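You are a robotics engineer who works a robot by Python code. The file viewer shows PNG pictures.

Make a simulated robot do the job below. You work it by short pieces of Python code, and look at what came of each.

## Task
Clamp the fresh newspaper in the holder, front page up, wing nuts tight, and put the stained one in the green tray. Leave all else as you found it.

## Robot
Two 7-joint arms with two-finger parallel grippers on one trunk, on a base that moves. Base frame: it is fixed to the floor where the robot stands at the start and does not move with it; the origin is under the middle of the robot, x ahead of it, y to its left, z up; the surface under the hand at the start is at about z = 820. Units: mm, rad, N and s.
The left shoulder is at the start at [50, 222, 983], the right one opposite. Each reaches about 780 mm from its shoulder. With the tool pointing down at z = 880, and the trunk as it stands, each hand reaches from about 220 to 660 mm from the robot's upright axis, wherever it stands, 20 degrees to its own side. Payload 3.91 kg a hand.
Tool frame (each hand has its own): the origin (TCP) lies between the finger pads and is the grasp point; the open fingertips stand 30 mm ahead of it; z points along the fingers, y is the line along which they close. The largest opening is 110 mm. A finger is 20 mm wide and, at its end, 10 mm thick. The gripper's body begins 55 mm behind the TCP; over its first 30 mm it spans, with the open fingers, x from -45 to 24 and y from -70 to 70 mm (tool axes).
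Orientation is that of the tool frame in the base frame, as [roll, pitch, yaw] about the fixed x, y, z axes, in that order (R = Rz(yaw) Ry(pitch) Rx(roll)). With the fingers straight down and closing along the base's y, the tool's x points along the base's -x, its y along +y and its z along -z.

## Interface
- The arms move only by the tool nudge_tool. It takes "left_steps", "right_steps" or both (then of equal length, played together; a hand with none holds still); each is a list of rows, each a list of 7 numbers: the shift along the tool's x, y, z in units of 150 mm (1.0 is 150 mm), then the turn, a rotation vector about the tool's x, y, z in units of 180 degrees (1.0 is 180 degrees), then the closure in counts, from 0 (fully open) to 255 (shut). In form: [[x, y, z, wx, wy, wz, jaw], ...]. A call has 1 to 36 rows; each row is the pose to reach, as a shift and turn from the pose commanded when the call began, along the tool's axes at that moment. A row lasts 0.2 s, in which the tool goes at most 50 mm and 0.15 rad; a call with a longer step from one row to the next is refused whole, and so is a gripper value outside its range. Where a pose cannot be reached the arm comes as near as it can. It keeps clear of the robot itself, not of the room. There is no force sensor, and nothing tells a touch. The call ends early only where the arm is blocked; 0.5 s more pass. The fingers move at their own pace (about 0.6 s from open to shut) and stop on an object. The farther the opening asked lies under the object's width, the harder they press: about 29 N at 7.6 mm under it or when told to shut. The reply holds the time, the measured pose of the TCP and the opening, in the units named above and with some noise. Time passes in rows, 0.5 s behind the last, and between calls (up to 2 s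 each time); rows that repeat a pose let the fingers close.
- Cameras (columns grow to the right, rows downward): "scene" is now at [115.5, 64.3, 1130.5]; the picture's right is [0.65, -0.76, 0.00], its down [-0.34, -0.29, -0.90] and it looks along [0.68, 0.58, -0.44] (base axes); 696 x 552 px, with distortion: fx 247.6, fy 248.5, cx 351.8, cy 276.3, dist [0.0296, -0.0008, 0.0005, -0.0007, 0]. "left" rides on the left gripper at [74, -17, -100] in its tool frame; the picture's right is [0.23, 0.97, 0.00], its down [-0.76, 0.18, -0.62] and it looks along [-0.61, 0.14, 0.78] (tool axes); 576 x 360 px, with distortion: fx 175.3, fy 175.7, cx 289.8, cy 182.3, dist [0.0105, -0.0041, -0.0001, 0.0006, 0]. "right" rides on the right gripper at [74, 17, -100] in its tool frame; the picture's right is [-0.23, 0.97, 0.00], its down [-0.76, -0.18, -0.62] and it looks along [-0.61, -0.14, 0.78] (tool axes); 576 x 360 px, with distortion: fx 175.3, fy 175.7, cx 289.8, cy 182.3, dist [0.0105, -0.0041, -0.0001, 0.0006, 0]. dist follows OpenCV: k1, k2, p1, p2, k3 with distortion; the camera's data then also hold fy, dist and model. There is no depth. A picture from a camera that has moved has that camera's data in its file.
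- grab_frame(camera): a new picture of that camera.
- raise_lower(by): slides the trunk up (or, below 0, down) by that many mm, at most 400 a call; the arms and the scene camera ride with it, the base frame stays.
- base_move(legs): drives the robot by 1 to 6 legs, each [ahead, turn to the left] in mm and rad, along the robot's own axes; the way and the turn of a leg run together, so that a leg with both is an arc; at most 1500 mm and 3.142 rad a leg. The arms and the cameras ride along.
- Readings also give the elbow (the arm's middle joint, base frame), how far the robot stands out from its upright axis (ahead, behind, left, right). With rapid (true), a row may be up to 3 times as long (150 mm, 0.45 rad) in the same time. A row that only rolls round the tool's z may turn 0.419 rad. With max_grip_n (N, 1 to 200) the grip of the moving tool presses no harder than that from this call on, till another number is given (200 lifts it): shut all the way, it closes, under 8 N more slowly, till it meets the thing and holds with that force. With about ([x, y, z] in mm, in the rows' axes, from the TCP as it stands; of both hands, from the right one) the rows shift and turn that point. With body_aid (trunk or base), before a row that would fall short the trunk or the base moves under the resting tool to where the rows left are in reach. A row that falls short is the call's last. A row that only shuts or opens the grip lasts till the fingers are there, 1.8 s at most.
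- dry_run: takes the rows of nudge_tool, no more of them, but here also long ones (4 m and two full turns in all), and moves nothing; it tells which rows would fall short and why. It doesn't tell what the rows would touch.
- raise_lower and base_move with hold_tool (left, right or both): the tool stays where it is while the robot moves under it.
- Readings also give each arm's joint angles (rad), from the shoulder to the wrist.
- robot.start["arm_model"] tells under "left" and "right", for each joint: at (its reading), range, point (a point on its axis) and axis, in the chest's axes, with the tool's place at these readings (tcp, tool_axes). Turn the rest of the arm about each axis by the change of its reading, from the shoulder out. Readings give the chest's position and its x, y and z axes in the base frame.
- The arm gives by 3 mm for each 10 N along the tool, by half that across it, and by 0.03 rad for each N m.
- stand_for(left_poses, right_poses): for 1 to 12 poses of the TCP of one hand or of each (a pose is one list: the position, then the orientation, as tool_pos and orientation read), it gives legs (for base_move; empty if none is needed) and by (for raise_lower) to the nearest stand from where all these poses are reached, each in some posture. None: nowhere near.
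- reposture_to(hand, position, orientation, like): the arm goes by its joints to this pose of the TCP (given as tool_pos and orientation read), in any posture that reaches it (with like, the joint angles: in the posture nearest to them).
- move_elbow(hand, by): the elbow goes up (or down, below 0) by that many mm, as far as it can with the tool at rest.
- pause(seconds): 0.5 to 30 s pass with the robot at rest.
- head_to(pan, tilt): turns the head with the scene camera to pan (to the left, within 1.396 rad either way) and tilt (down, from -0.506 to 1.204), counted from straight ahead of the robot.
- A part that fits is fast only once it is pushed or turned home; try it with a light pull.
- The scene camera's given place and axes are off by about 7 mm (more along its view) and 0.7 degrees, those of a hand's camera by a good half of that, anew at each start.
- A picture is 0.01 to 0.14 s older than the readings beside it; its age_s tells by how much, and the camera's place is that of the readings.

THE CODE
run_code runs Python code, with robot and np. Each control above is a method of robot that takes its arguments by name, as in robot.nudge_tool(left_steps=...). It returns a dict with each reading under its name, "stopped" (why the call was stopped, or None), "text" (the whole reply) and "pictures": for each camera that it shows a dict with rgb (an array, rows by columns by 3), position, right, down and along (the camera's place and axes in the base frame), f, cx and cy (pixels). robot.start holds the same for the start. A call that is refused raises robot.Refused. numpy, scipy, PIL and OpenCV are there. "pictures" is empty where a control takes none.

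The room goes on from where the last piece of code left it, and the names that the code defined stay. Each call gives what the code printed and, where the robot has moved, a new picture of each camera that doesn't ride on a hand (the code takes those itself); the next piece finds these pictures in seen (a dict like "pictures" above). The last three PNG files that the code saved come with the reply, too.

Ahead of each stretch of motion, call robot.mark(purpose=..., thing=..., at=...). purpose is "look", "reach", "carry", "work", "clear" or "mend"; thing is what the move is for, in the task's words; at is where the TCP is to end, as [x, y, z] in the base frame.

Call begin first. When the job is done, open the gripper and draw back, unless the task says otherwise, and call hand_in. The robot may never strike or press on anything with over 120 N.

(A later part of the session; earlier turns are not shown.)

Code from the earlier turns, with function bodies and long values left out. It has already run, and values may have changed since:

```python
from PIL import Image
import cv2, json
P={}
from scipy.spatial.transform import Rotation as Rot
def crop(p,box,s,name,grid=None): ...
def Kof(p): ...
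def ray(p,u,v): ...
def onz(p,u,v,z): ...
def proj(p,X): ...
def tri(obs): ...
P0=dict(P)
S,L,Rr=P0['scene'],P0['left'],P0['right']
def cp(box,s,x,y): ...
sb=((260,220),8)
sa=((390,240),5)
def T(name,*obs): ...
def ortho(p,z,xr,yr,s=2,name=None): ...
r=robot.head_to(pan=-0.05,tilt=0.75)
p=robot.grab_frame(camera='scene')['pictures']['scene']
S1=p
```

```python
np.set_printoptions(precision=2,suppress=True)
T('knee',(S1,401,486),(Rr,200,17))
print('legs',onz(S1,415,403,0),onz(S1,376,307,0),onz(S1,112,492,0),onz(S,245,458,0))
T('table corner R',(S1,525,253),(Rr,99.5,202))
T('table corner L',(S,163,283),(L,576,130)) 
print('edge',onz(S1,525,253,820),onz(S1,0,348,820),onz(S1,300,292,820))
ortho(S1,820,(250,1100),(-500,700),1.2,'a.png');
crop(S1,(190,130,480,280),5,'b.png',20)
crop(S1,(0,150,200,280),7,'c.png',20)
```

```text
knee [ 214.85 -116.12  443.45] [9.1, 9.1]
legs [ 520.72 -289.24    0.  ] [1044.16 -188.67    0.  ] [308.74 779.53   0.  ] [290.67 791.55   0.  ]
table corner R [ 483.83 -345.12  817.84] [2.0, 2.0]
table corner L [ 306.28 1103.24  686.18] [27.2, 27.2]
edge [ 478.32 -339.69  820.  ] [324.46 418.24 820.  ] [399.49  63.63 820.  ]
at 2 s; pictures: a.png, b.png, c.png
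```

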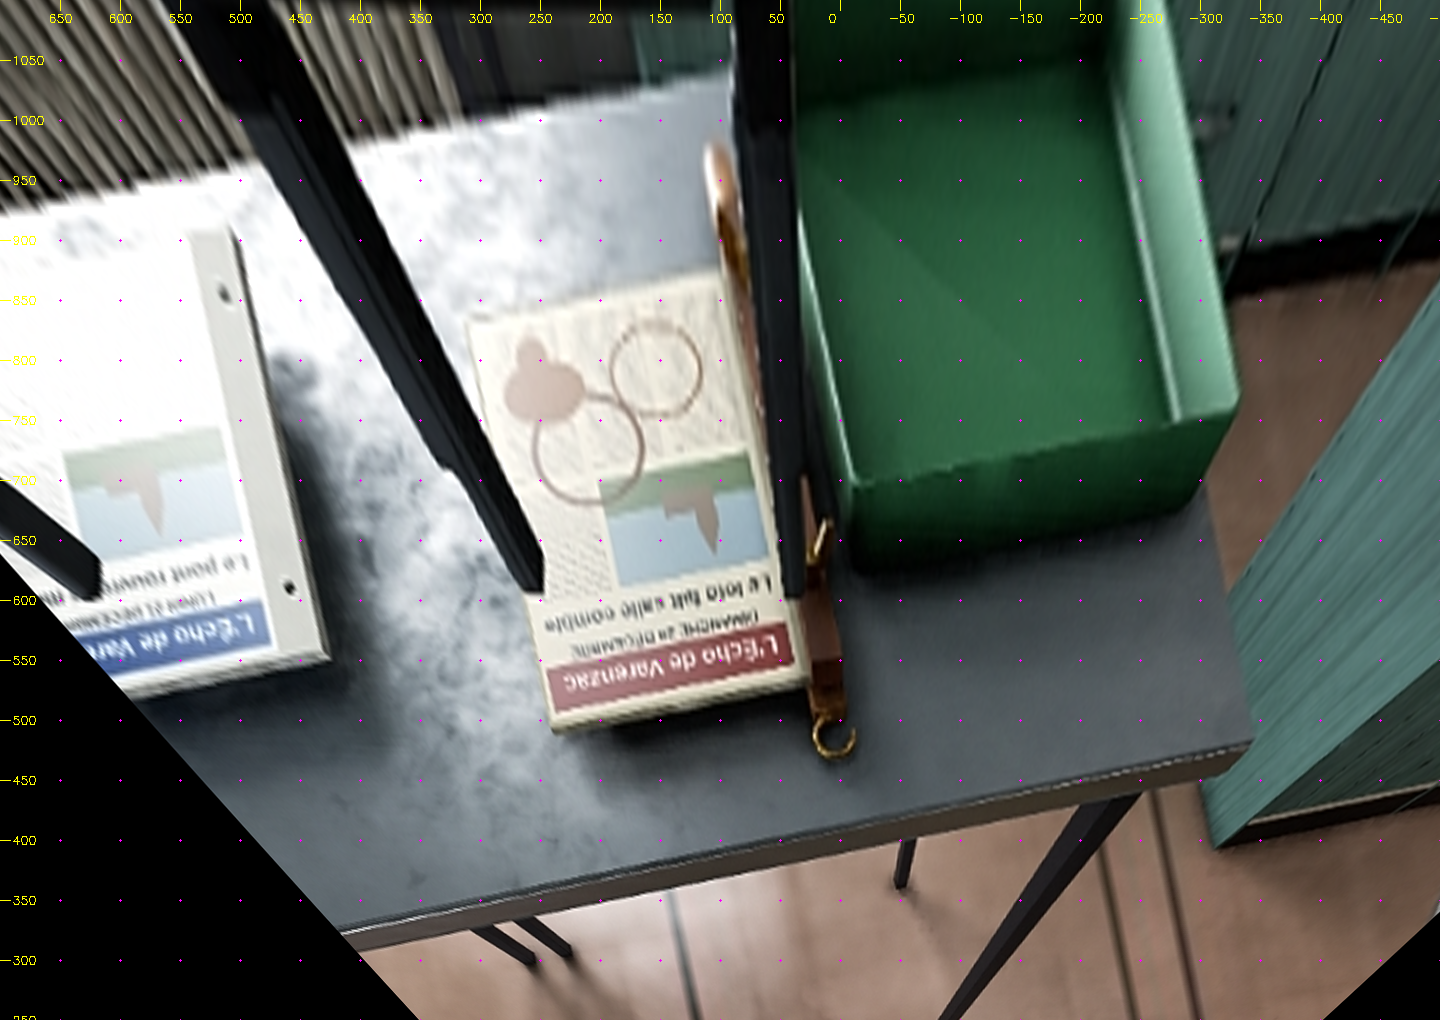

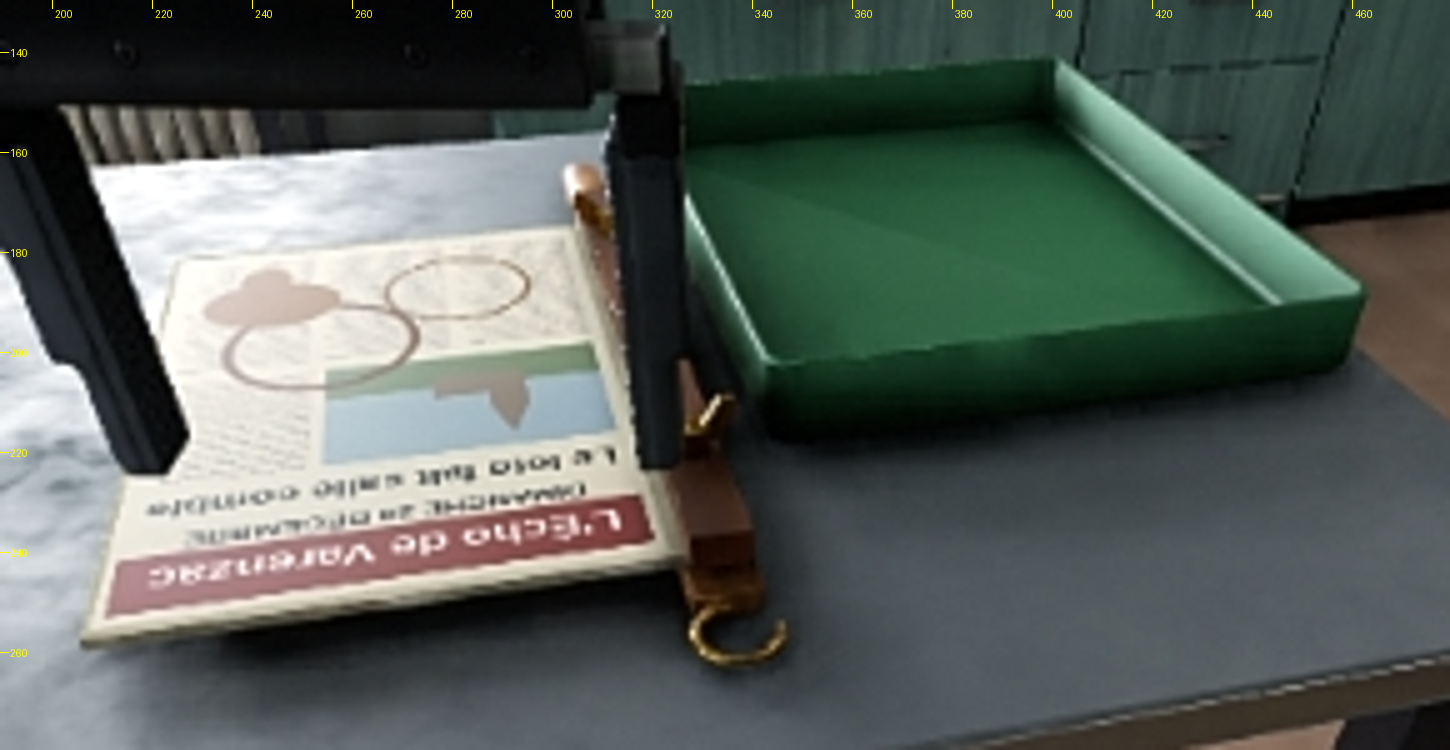

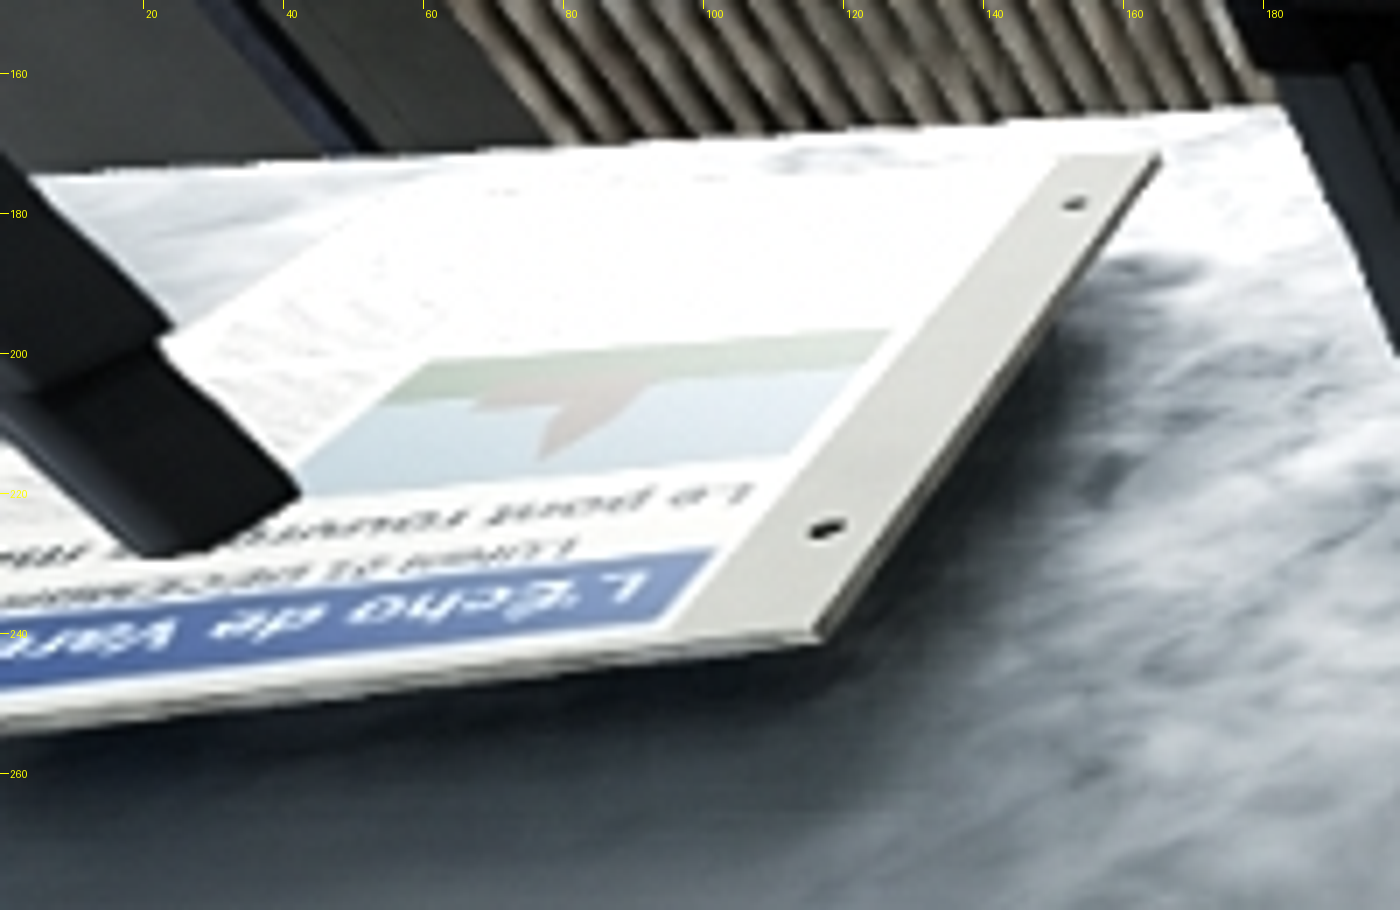

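```python
from scipy.optimize import least_squares
AM=robot.start['arm_model']
def fk_chest(hand,q):
    m=AM[hand];R=np.eye(3);t=np.zeros(3);pts=[]
    for i in range(7):
        a=np.array(m['axis'][i]);a=a/np.linalg.norm(a);p=np.array(m['point'][i])
        pts.append(R@p+t)
        Ri=Rot.from_rotvec(a*(q[i]-m['at'][i])).as_matrix()
        t=R@(p-Ri@p)+t;R=R@Ri
    return R@np.array(m['tcp'])+t, R@np.array(m['tool_axes']).T, np.array(pts)
def Rz(a): return Rot.from_euler('z',a).as_matrix()
def fk(hand,q,ch):
    cpos,cR=ch
    p,R,pts=fk_chest(hand,q)
    return cR@p+cpos,cR@R,pts@cR.T+cpos
def ik(hand,p,R,ch,q0,w=0.5):
    rg=np.array(AM[hand]['range']);q0=np.clip(np.array(q0,float),rg[:,0]+1e-3,rg[:,1]-1e-3)
    def f(q):
        pp,RR,_=fk(hand,q,ch)
        return np.r_[pp-p,200*Rot.from_matrix(RR@R.T).as_rotvec(),w*(q-q0)]
    s=least_squares(f,q0,bounds=(rg[:,0],rg[:,1]))
    return s.x,np.linalg.norm(s.fun[:6])
def Rdown(yaw):
    # fingers down; yaw=0: tool x along -x(base), y along +y
    return Rz(yaw)@np.diag([-1.,1,-1])
def eul(R): return Rot.from_matrix(R).as_euler('xyz')
def Rof(o): return Rot.from_euler('xyz',o).as_matrix()
st=r
TH=0.207
ch=(np.array([195*np.cos(TH),195*np.sin(TH),982.6]),Rz(TH))
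for nut in ([551,31,895],[747,73,895]):
    q=st['right_joint angles']
    q,e=ik('right',np.array(nut,float),Rdown(TH),ch,q)
    print(q,e,fk('right',q,ch)[2][3])
for g in ([500,20,880],[650,52,880],[800,84,880]):
    q=st['left_joint angles']
    q,e=ik('left',np.array(g,float),Rdown(TH),ch,q)
    print(q,e,fk('left',q,ch)[2][3])
help(robot.nudge_tool)
print([a for a in dir(robot) if not a.startswith('_')])
```

```text
[ 1.77  0.56 -1.43  2.01 -1.31  1.72 -1.66] 0.0017048858086024057 [ 565.36 -253.56 1038.39]
[ 1.76  0.23 -1.55  1.02 -1.45  1.72 -2.34] 0.001351866389647415 [ 578.13 -156.54 1038.84]
[-1.15  2.57  1.47  2.23  1.9  -1.08  1.62] 120.05336367744219 [ 397.87  459.18 1086.69]
[-1.15  2.57  1.35  1.92  1.87 -1.02  1.3 ] 141.39547842984035 [ 398.58  459.68 1084.36]
[-1.15  2.57  1.24  1.68  1.86 -0.87  1.05] 196.97498138409458 [ 399.    460.25 1082.41]
Help on function call in module __main__:

call(**given)

['Refused', 'start']
at 2 s; pictures: none, as the robot has not moved
```

```python
def show(r):
    keys=['time','left_tool_pos','left_orientation','left_gripper_width','left_joint angles','right_tool_pos','right_orientation','right_gripper_width','right_joint angles','robot x, y, heading','chest position']
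    print('stopped:',r['stopped'])
    for k in keys: print(' ',k,r[k])
robot.mark(purpose="reach",thing="newspaper holder",at=[562,198,977])
r=robot.base_move(legs=[[60,0.30],[137,-0.093]])
print(r['text']);st=r
r=robot.head_to(pan=0.1,tilt=0.72);st=r
for c in ['scene','left','right']:
    P[c]=robot.grab_frame(camera=c)['pictures'][c]
P1=dict(P)
crop(P['scene'],(0,0,696,552),2,'a.png',50)
crop(P['left'],(0,0,576,360),2,'b.png',50)
crop(P['right'],(0,0,576,360),2,'c.png',50)
```

```text
time: 4.0
left_tool_pos: [495.3, 519.0, 975.3]
left_orientation: [3.142, 0.0, -2.942]
left_gripper_width: 109.9
left_joint angles: [-0.278, 2.131, 0.435, 1.635, 2.115, -1.632, 0.283]
left_elbow: [207.2, 524.1, 1135.1]
right_tool_pos: [563.8, 199.4, 976.0]
right_orientation: [-3.141, 0.0, -2.941]
right_gripper_width: 109.8
right_joint angles: [1.929, -0.038, -1.396, 1.279, -1.264, 1.817, -1.754]
right_elbow: [548.8, -79.8, 1088.7]
trunk travel left (down, up): [-225.0, 257.0]
robot x, y, heading: [189.6, 41.3, 0.2]
stands out: [441.0, 293.0, 539.0, 293.0]
chest position: [191.3, 41.4, 983.7]
chest axes: [[0.9801, 0.1987, -0.0002], [-0.1987, 0.9801, 0.0001], [0.0002, 0.0, 1.0]]
head pan, tilt: [-0.049, 0.75]
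at 5 s; pictures: scene, a.png, b.png, c.png
```

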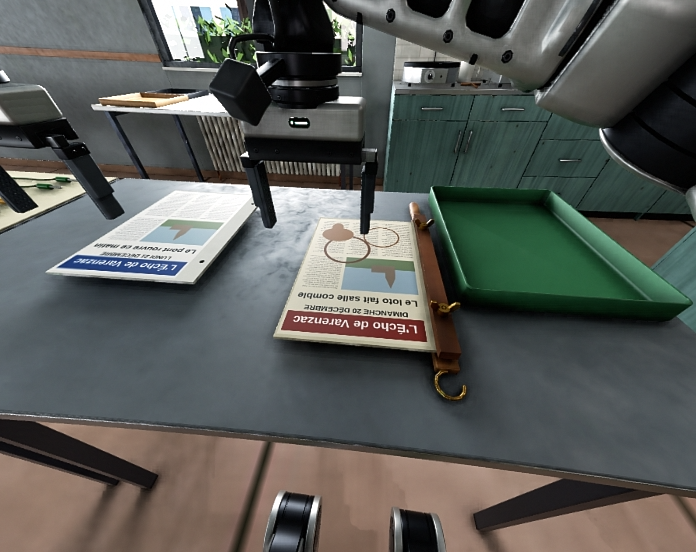

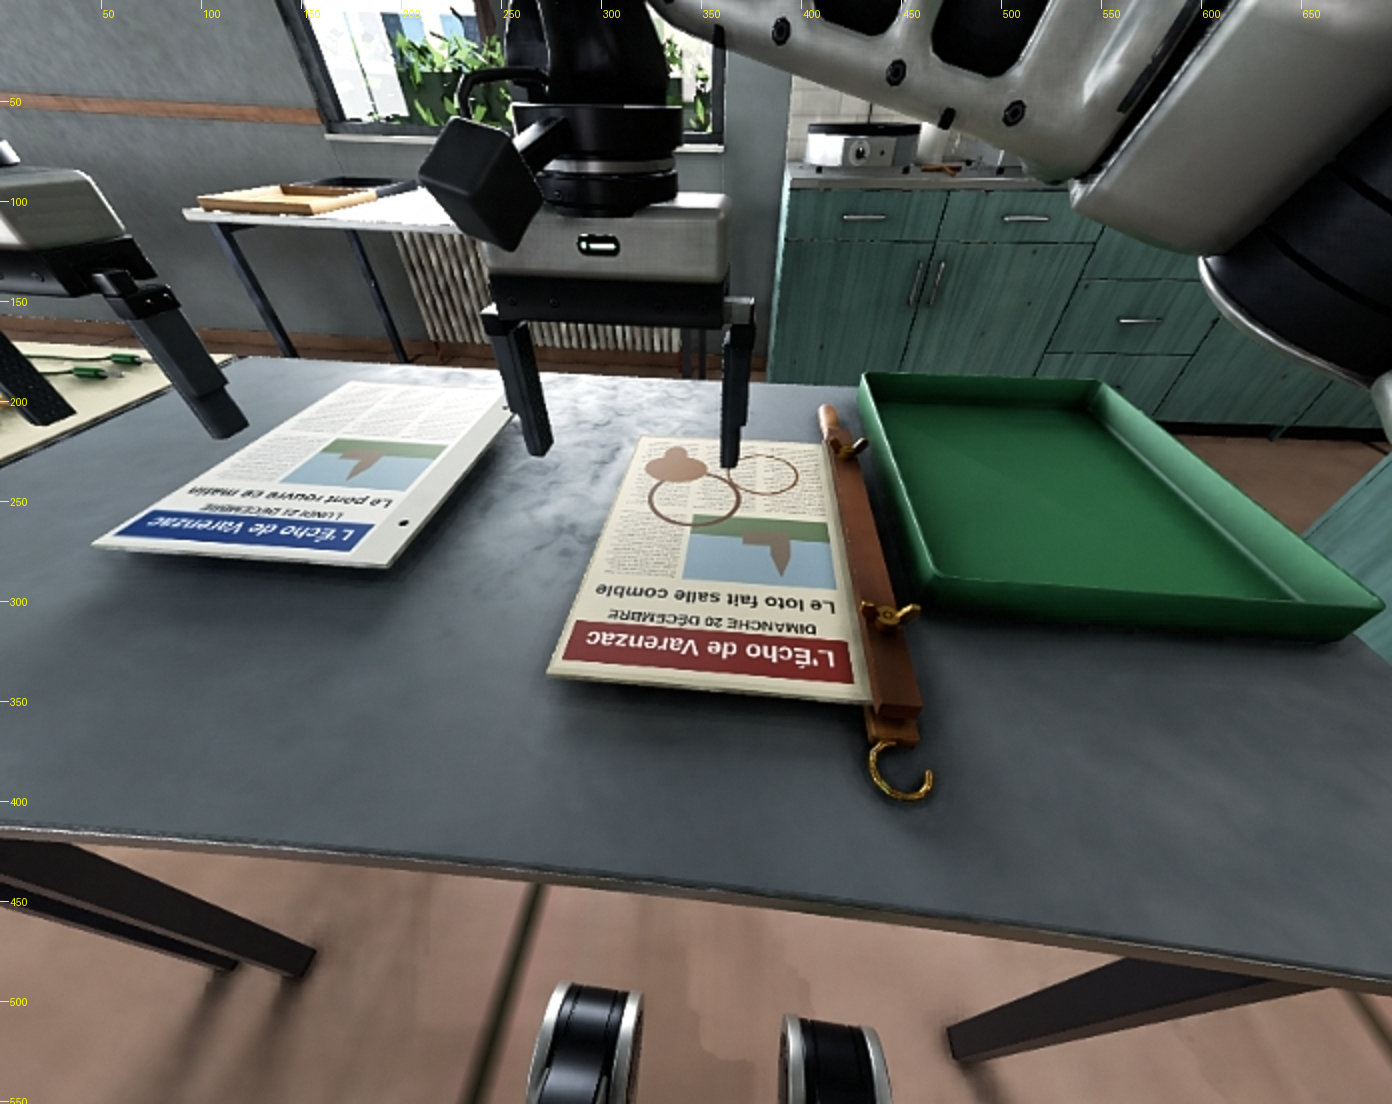

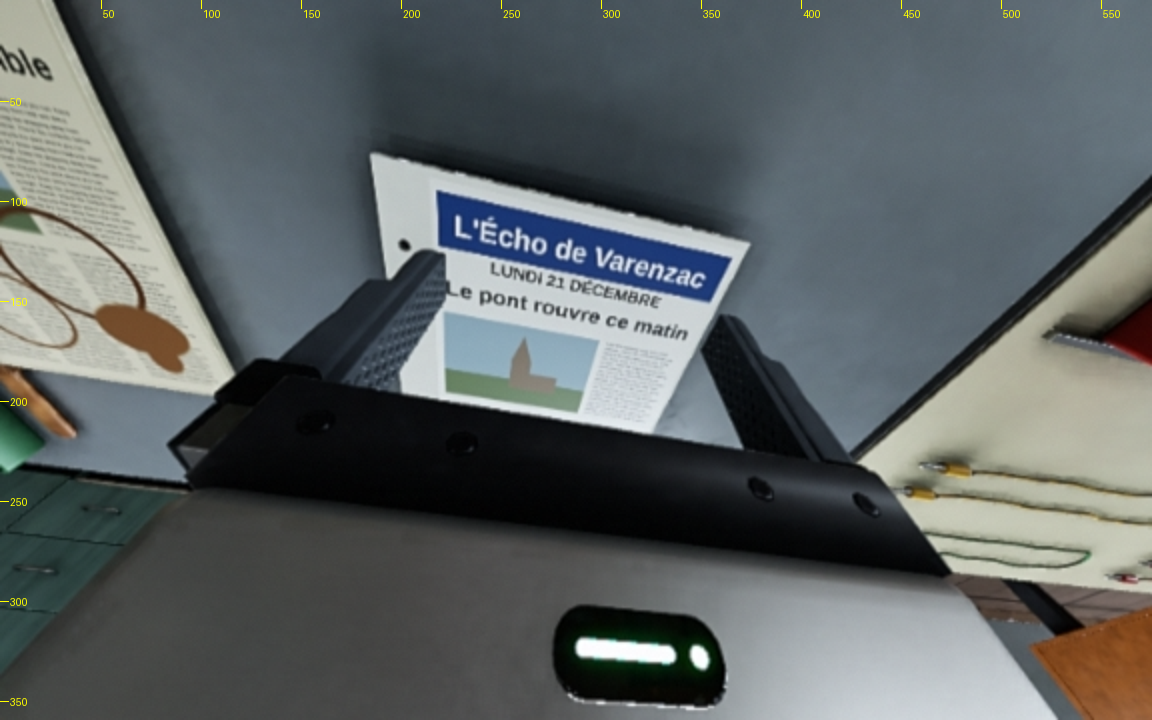

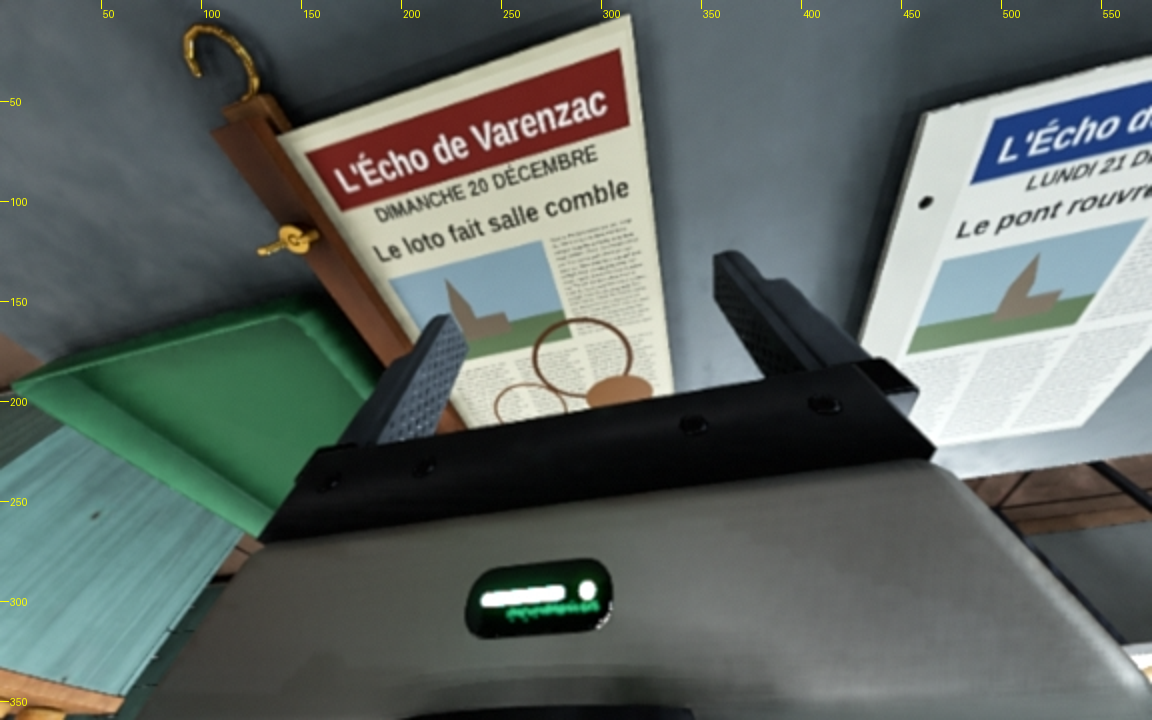

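```python
crop(P1['scene'],(400,280,490,410),9,'a.png',10)
crop(P1['scene'],(390,190,460,250),14,'b.png',10)
crop(P1['right'],(80,0,200,150),8,'c.png',10)
```

```text
at 5 s; pictures: a.png, b.png, c.png
```

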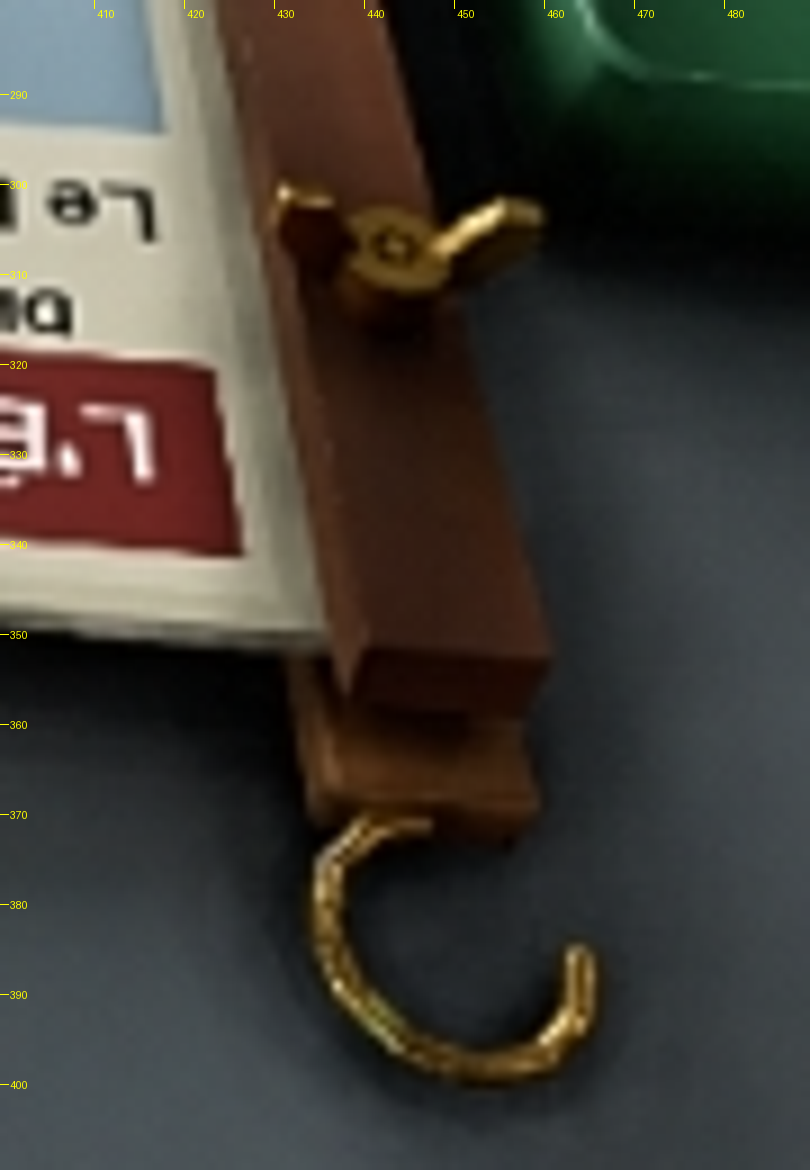

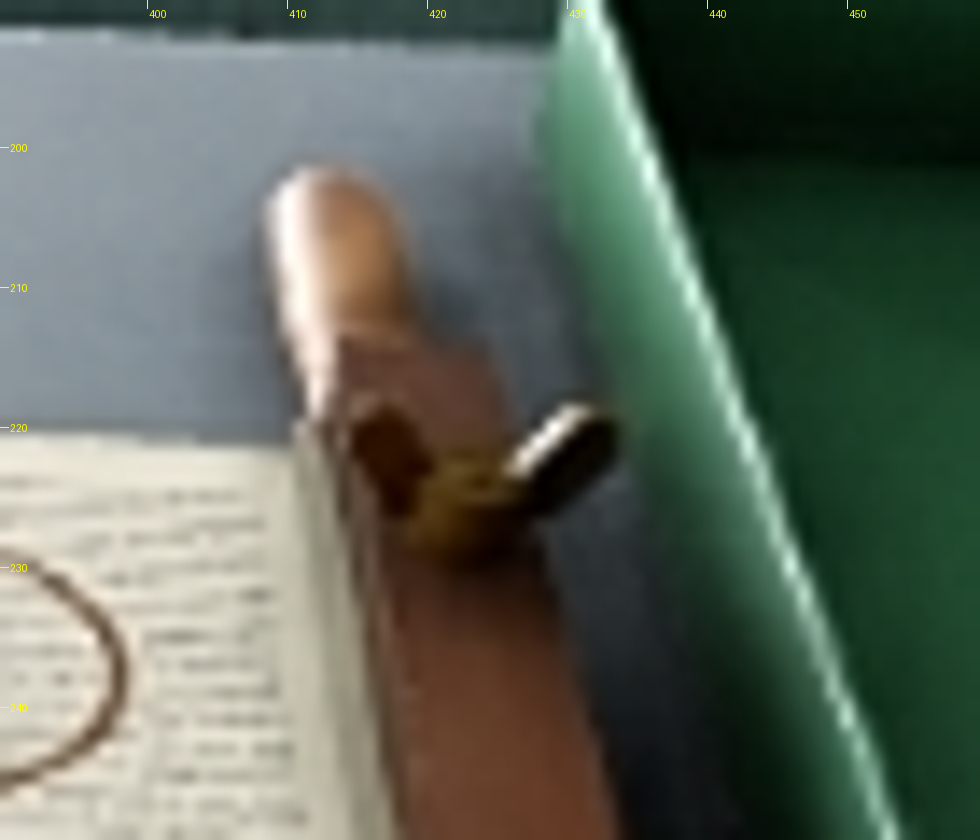

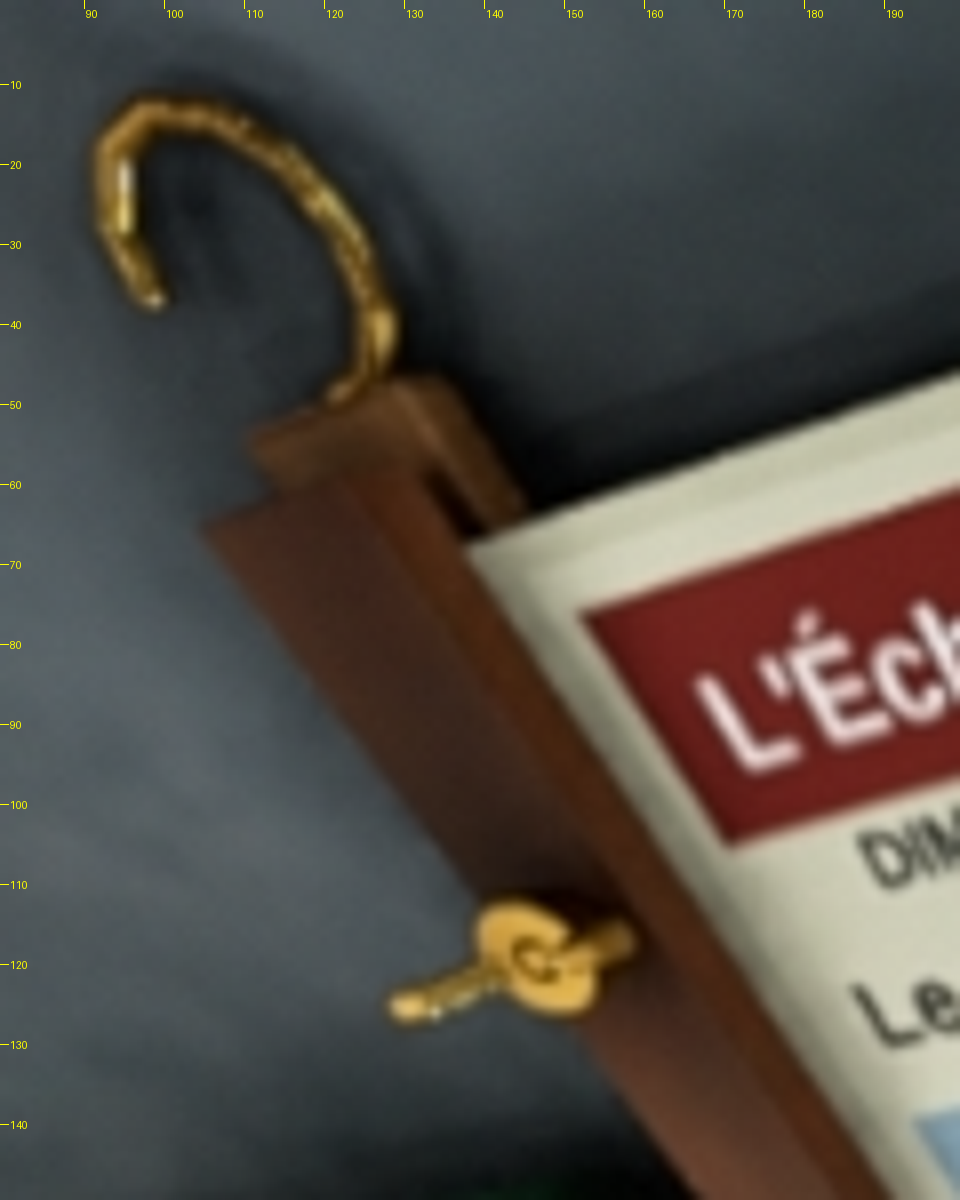

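```python
crop(P1['scene'],(260,205,440,360),8,'a.png',20)
crop(P1['scene'],(35,180,270,295),6,'b.png',20)
crop(P1['right'],(130,0,340,220),6,'c.png',20)
```

```text
at 5 s; pictures: a.png, b.png, c.png
```

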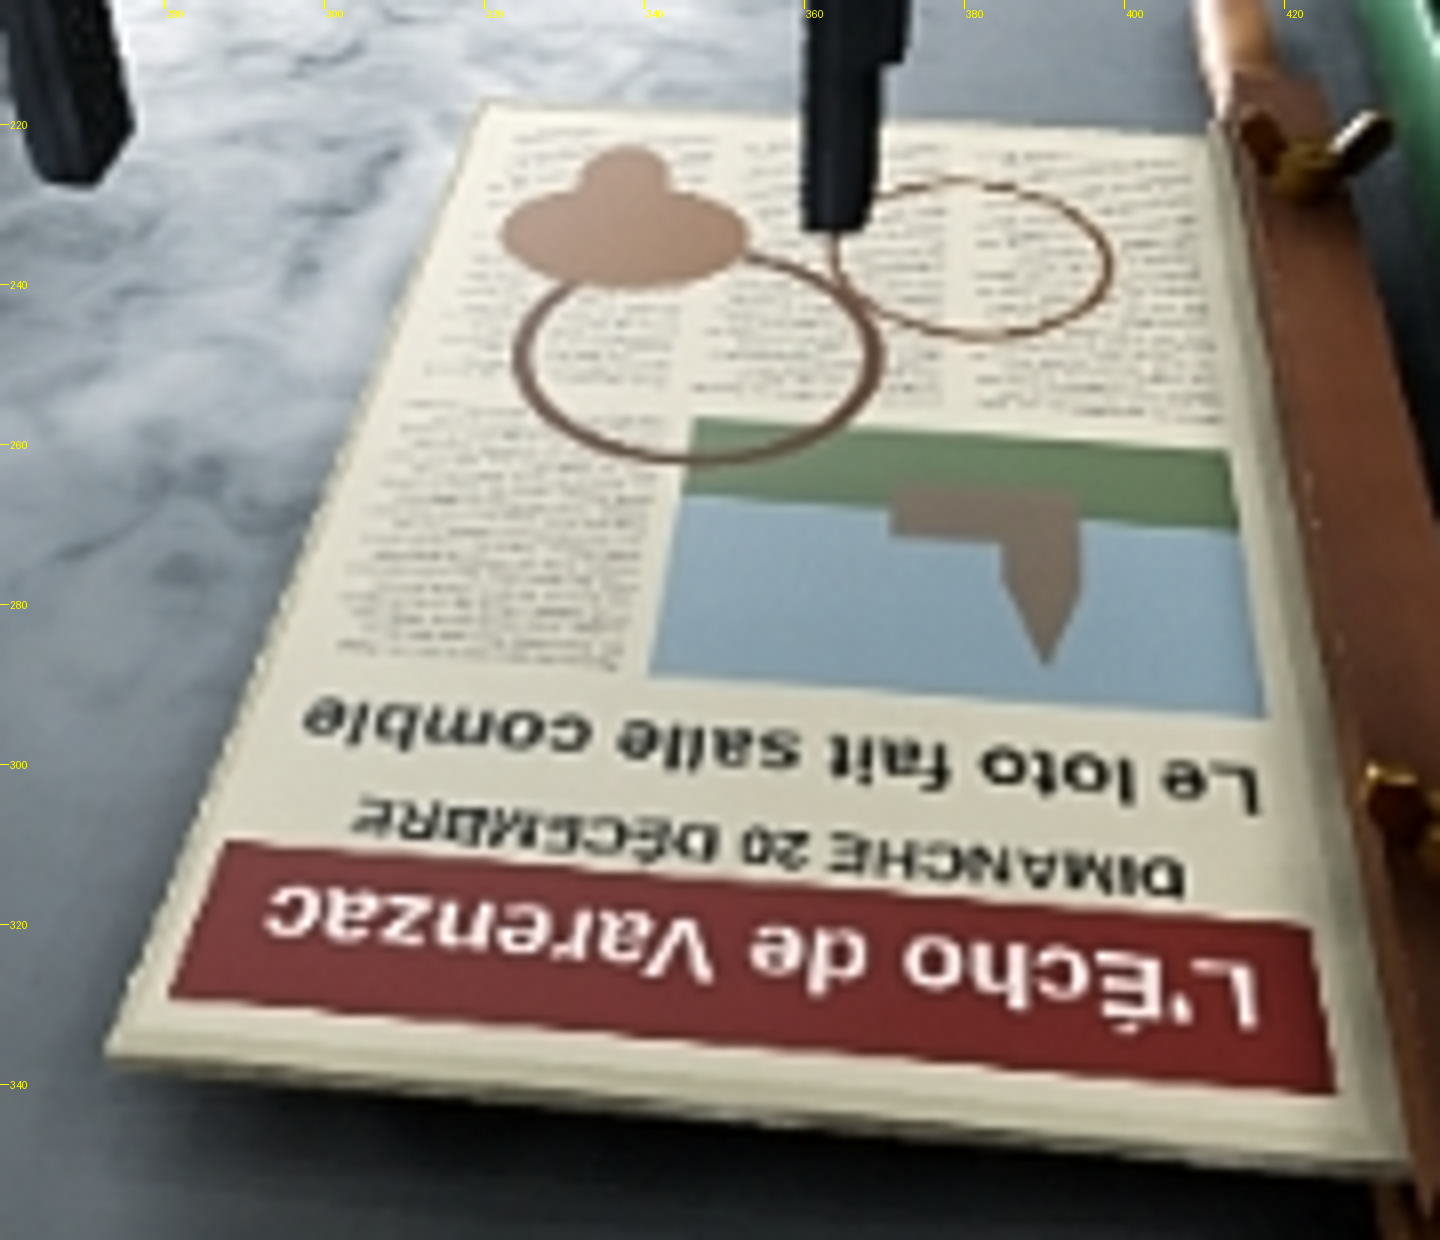

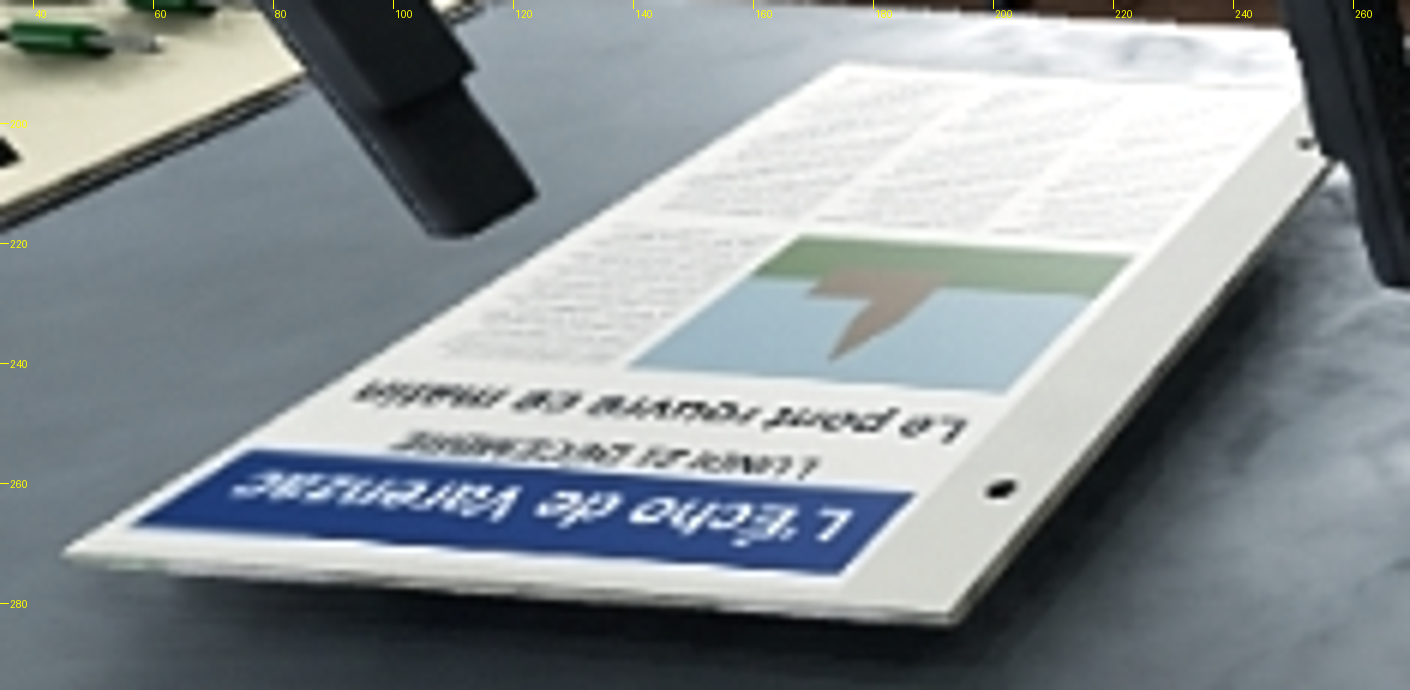

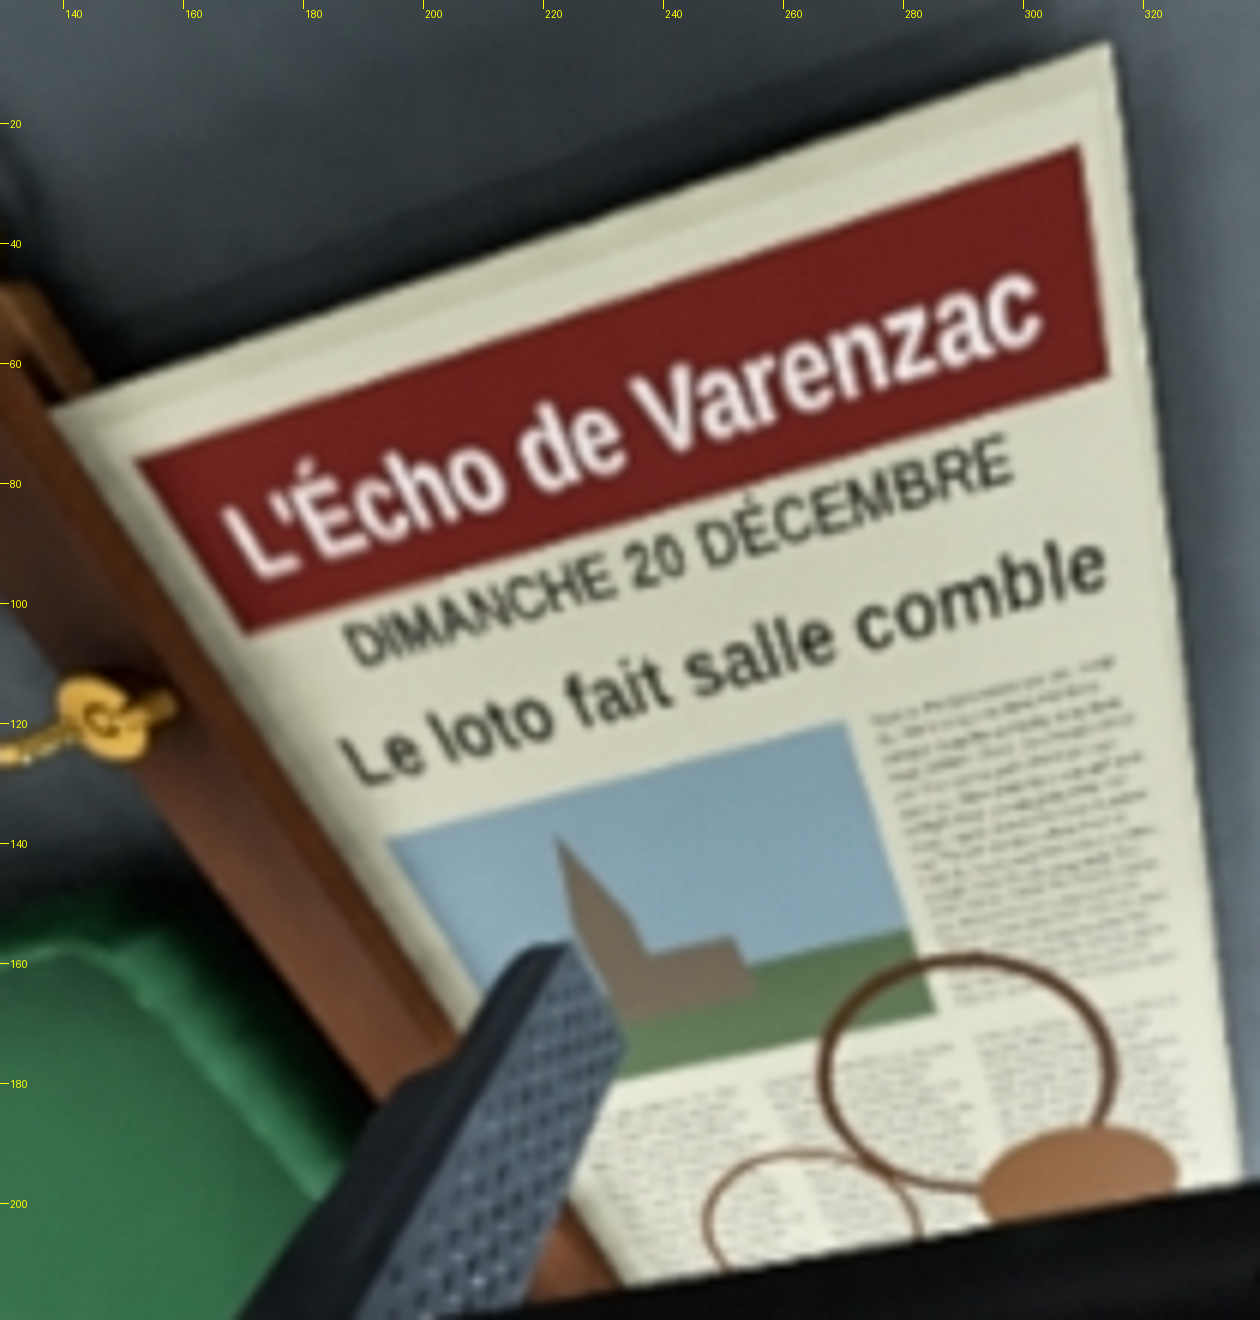

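```python
crop(P1['left'],(175,65,385,225),7,'a.png',20)
crop(P1['right'],(420,20,576,230),6,'b.png',20)
crop(P1['scene'],(410,170,696,330),5,'c.png',20)
```

```text
at 5 s; pictures: a.png, b.png, c.png
```

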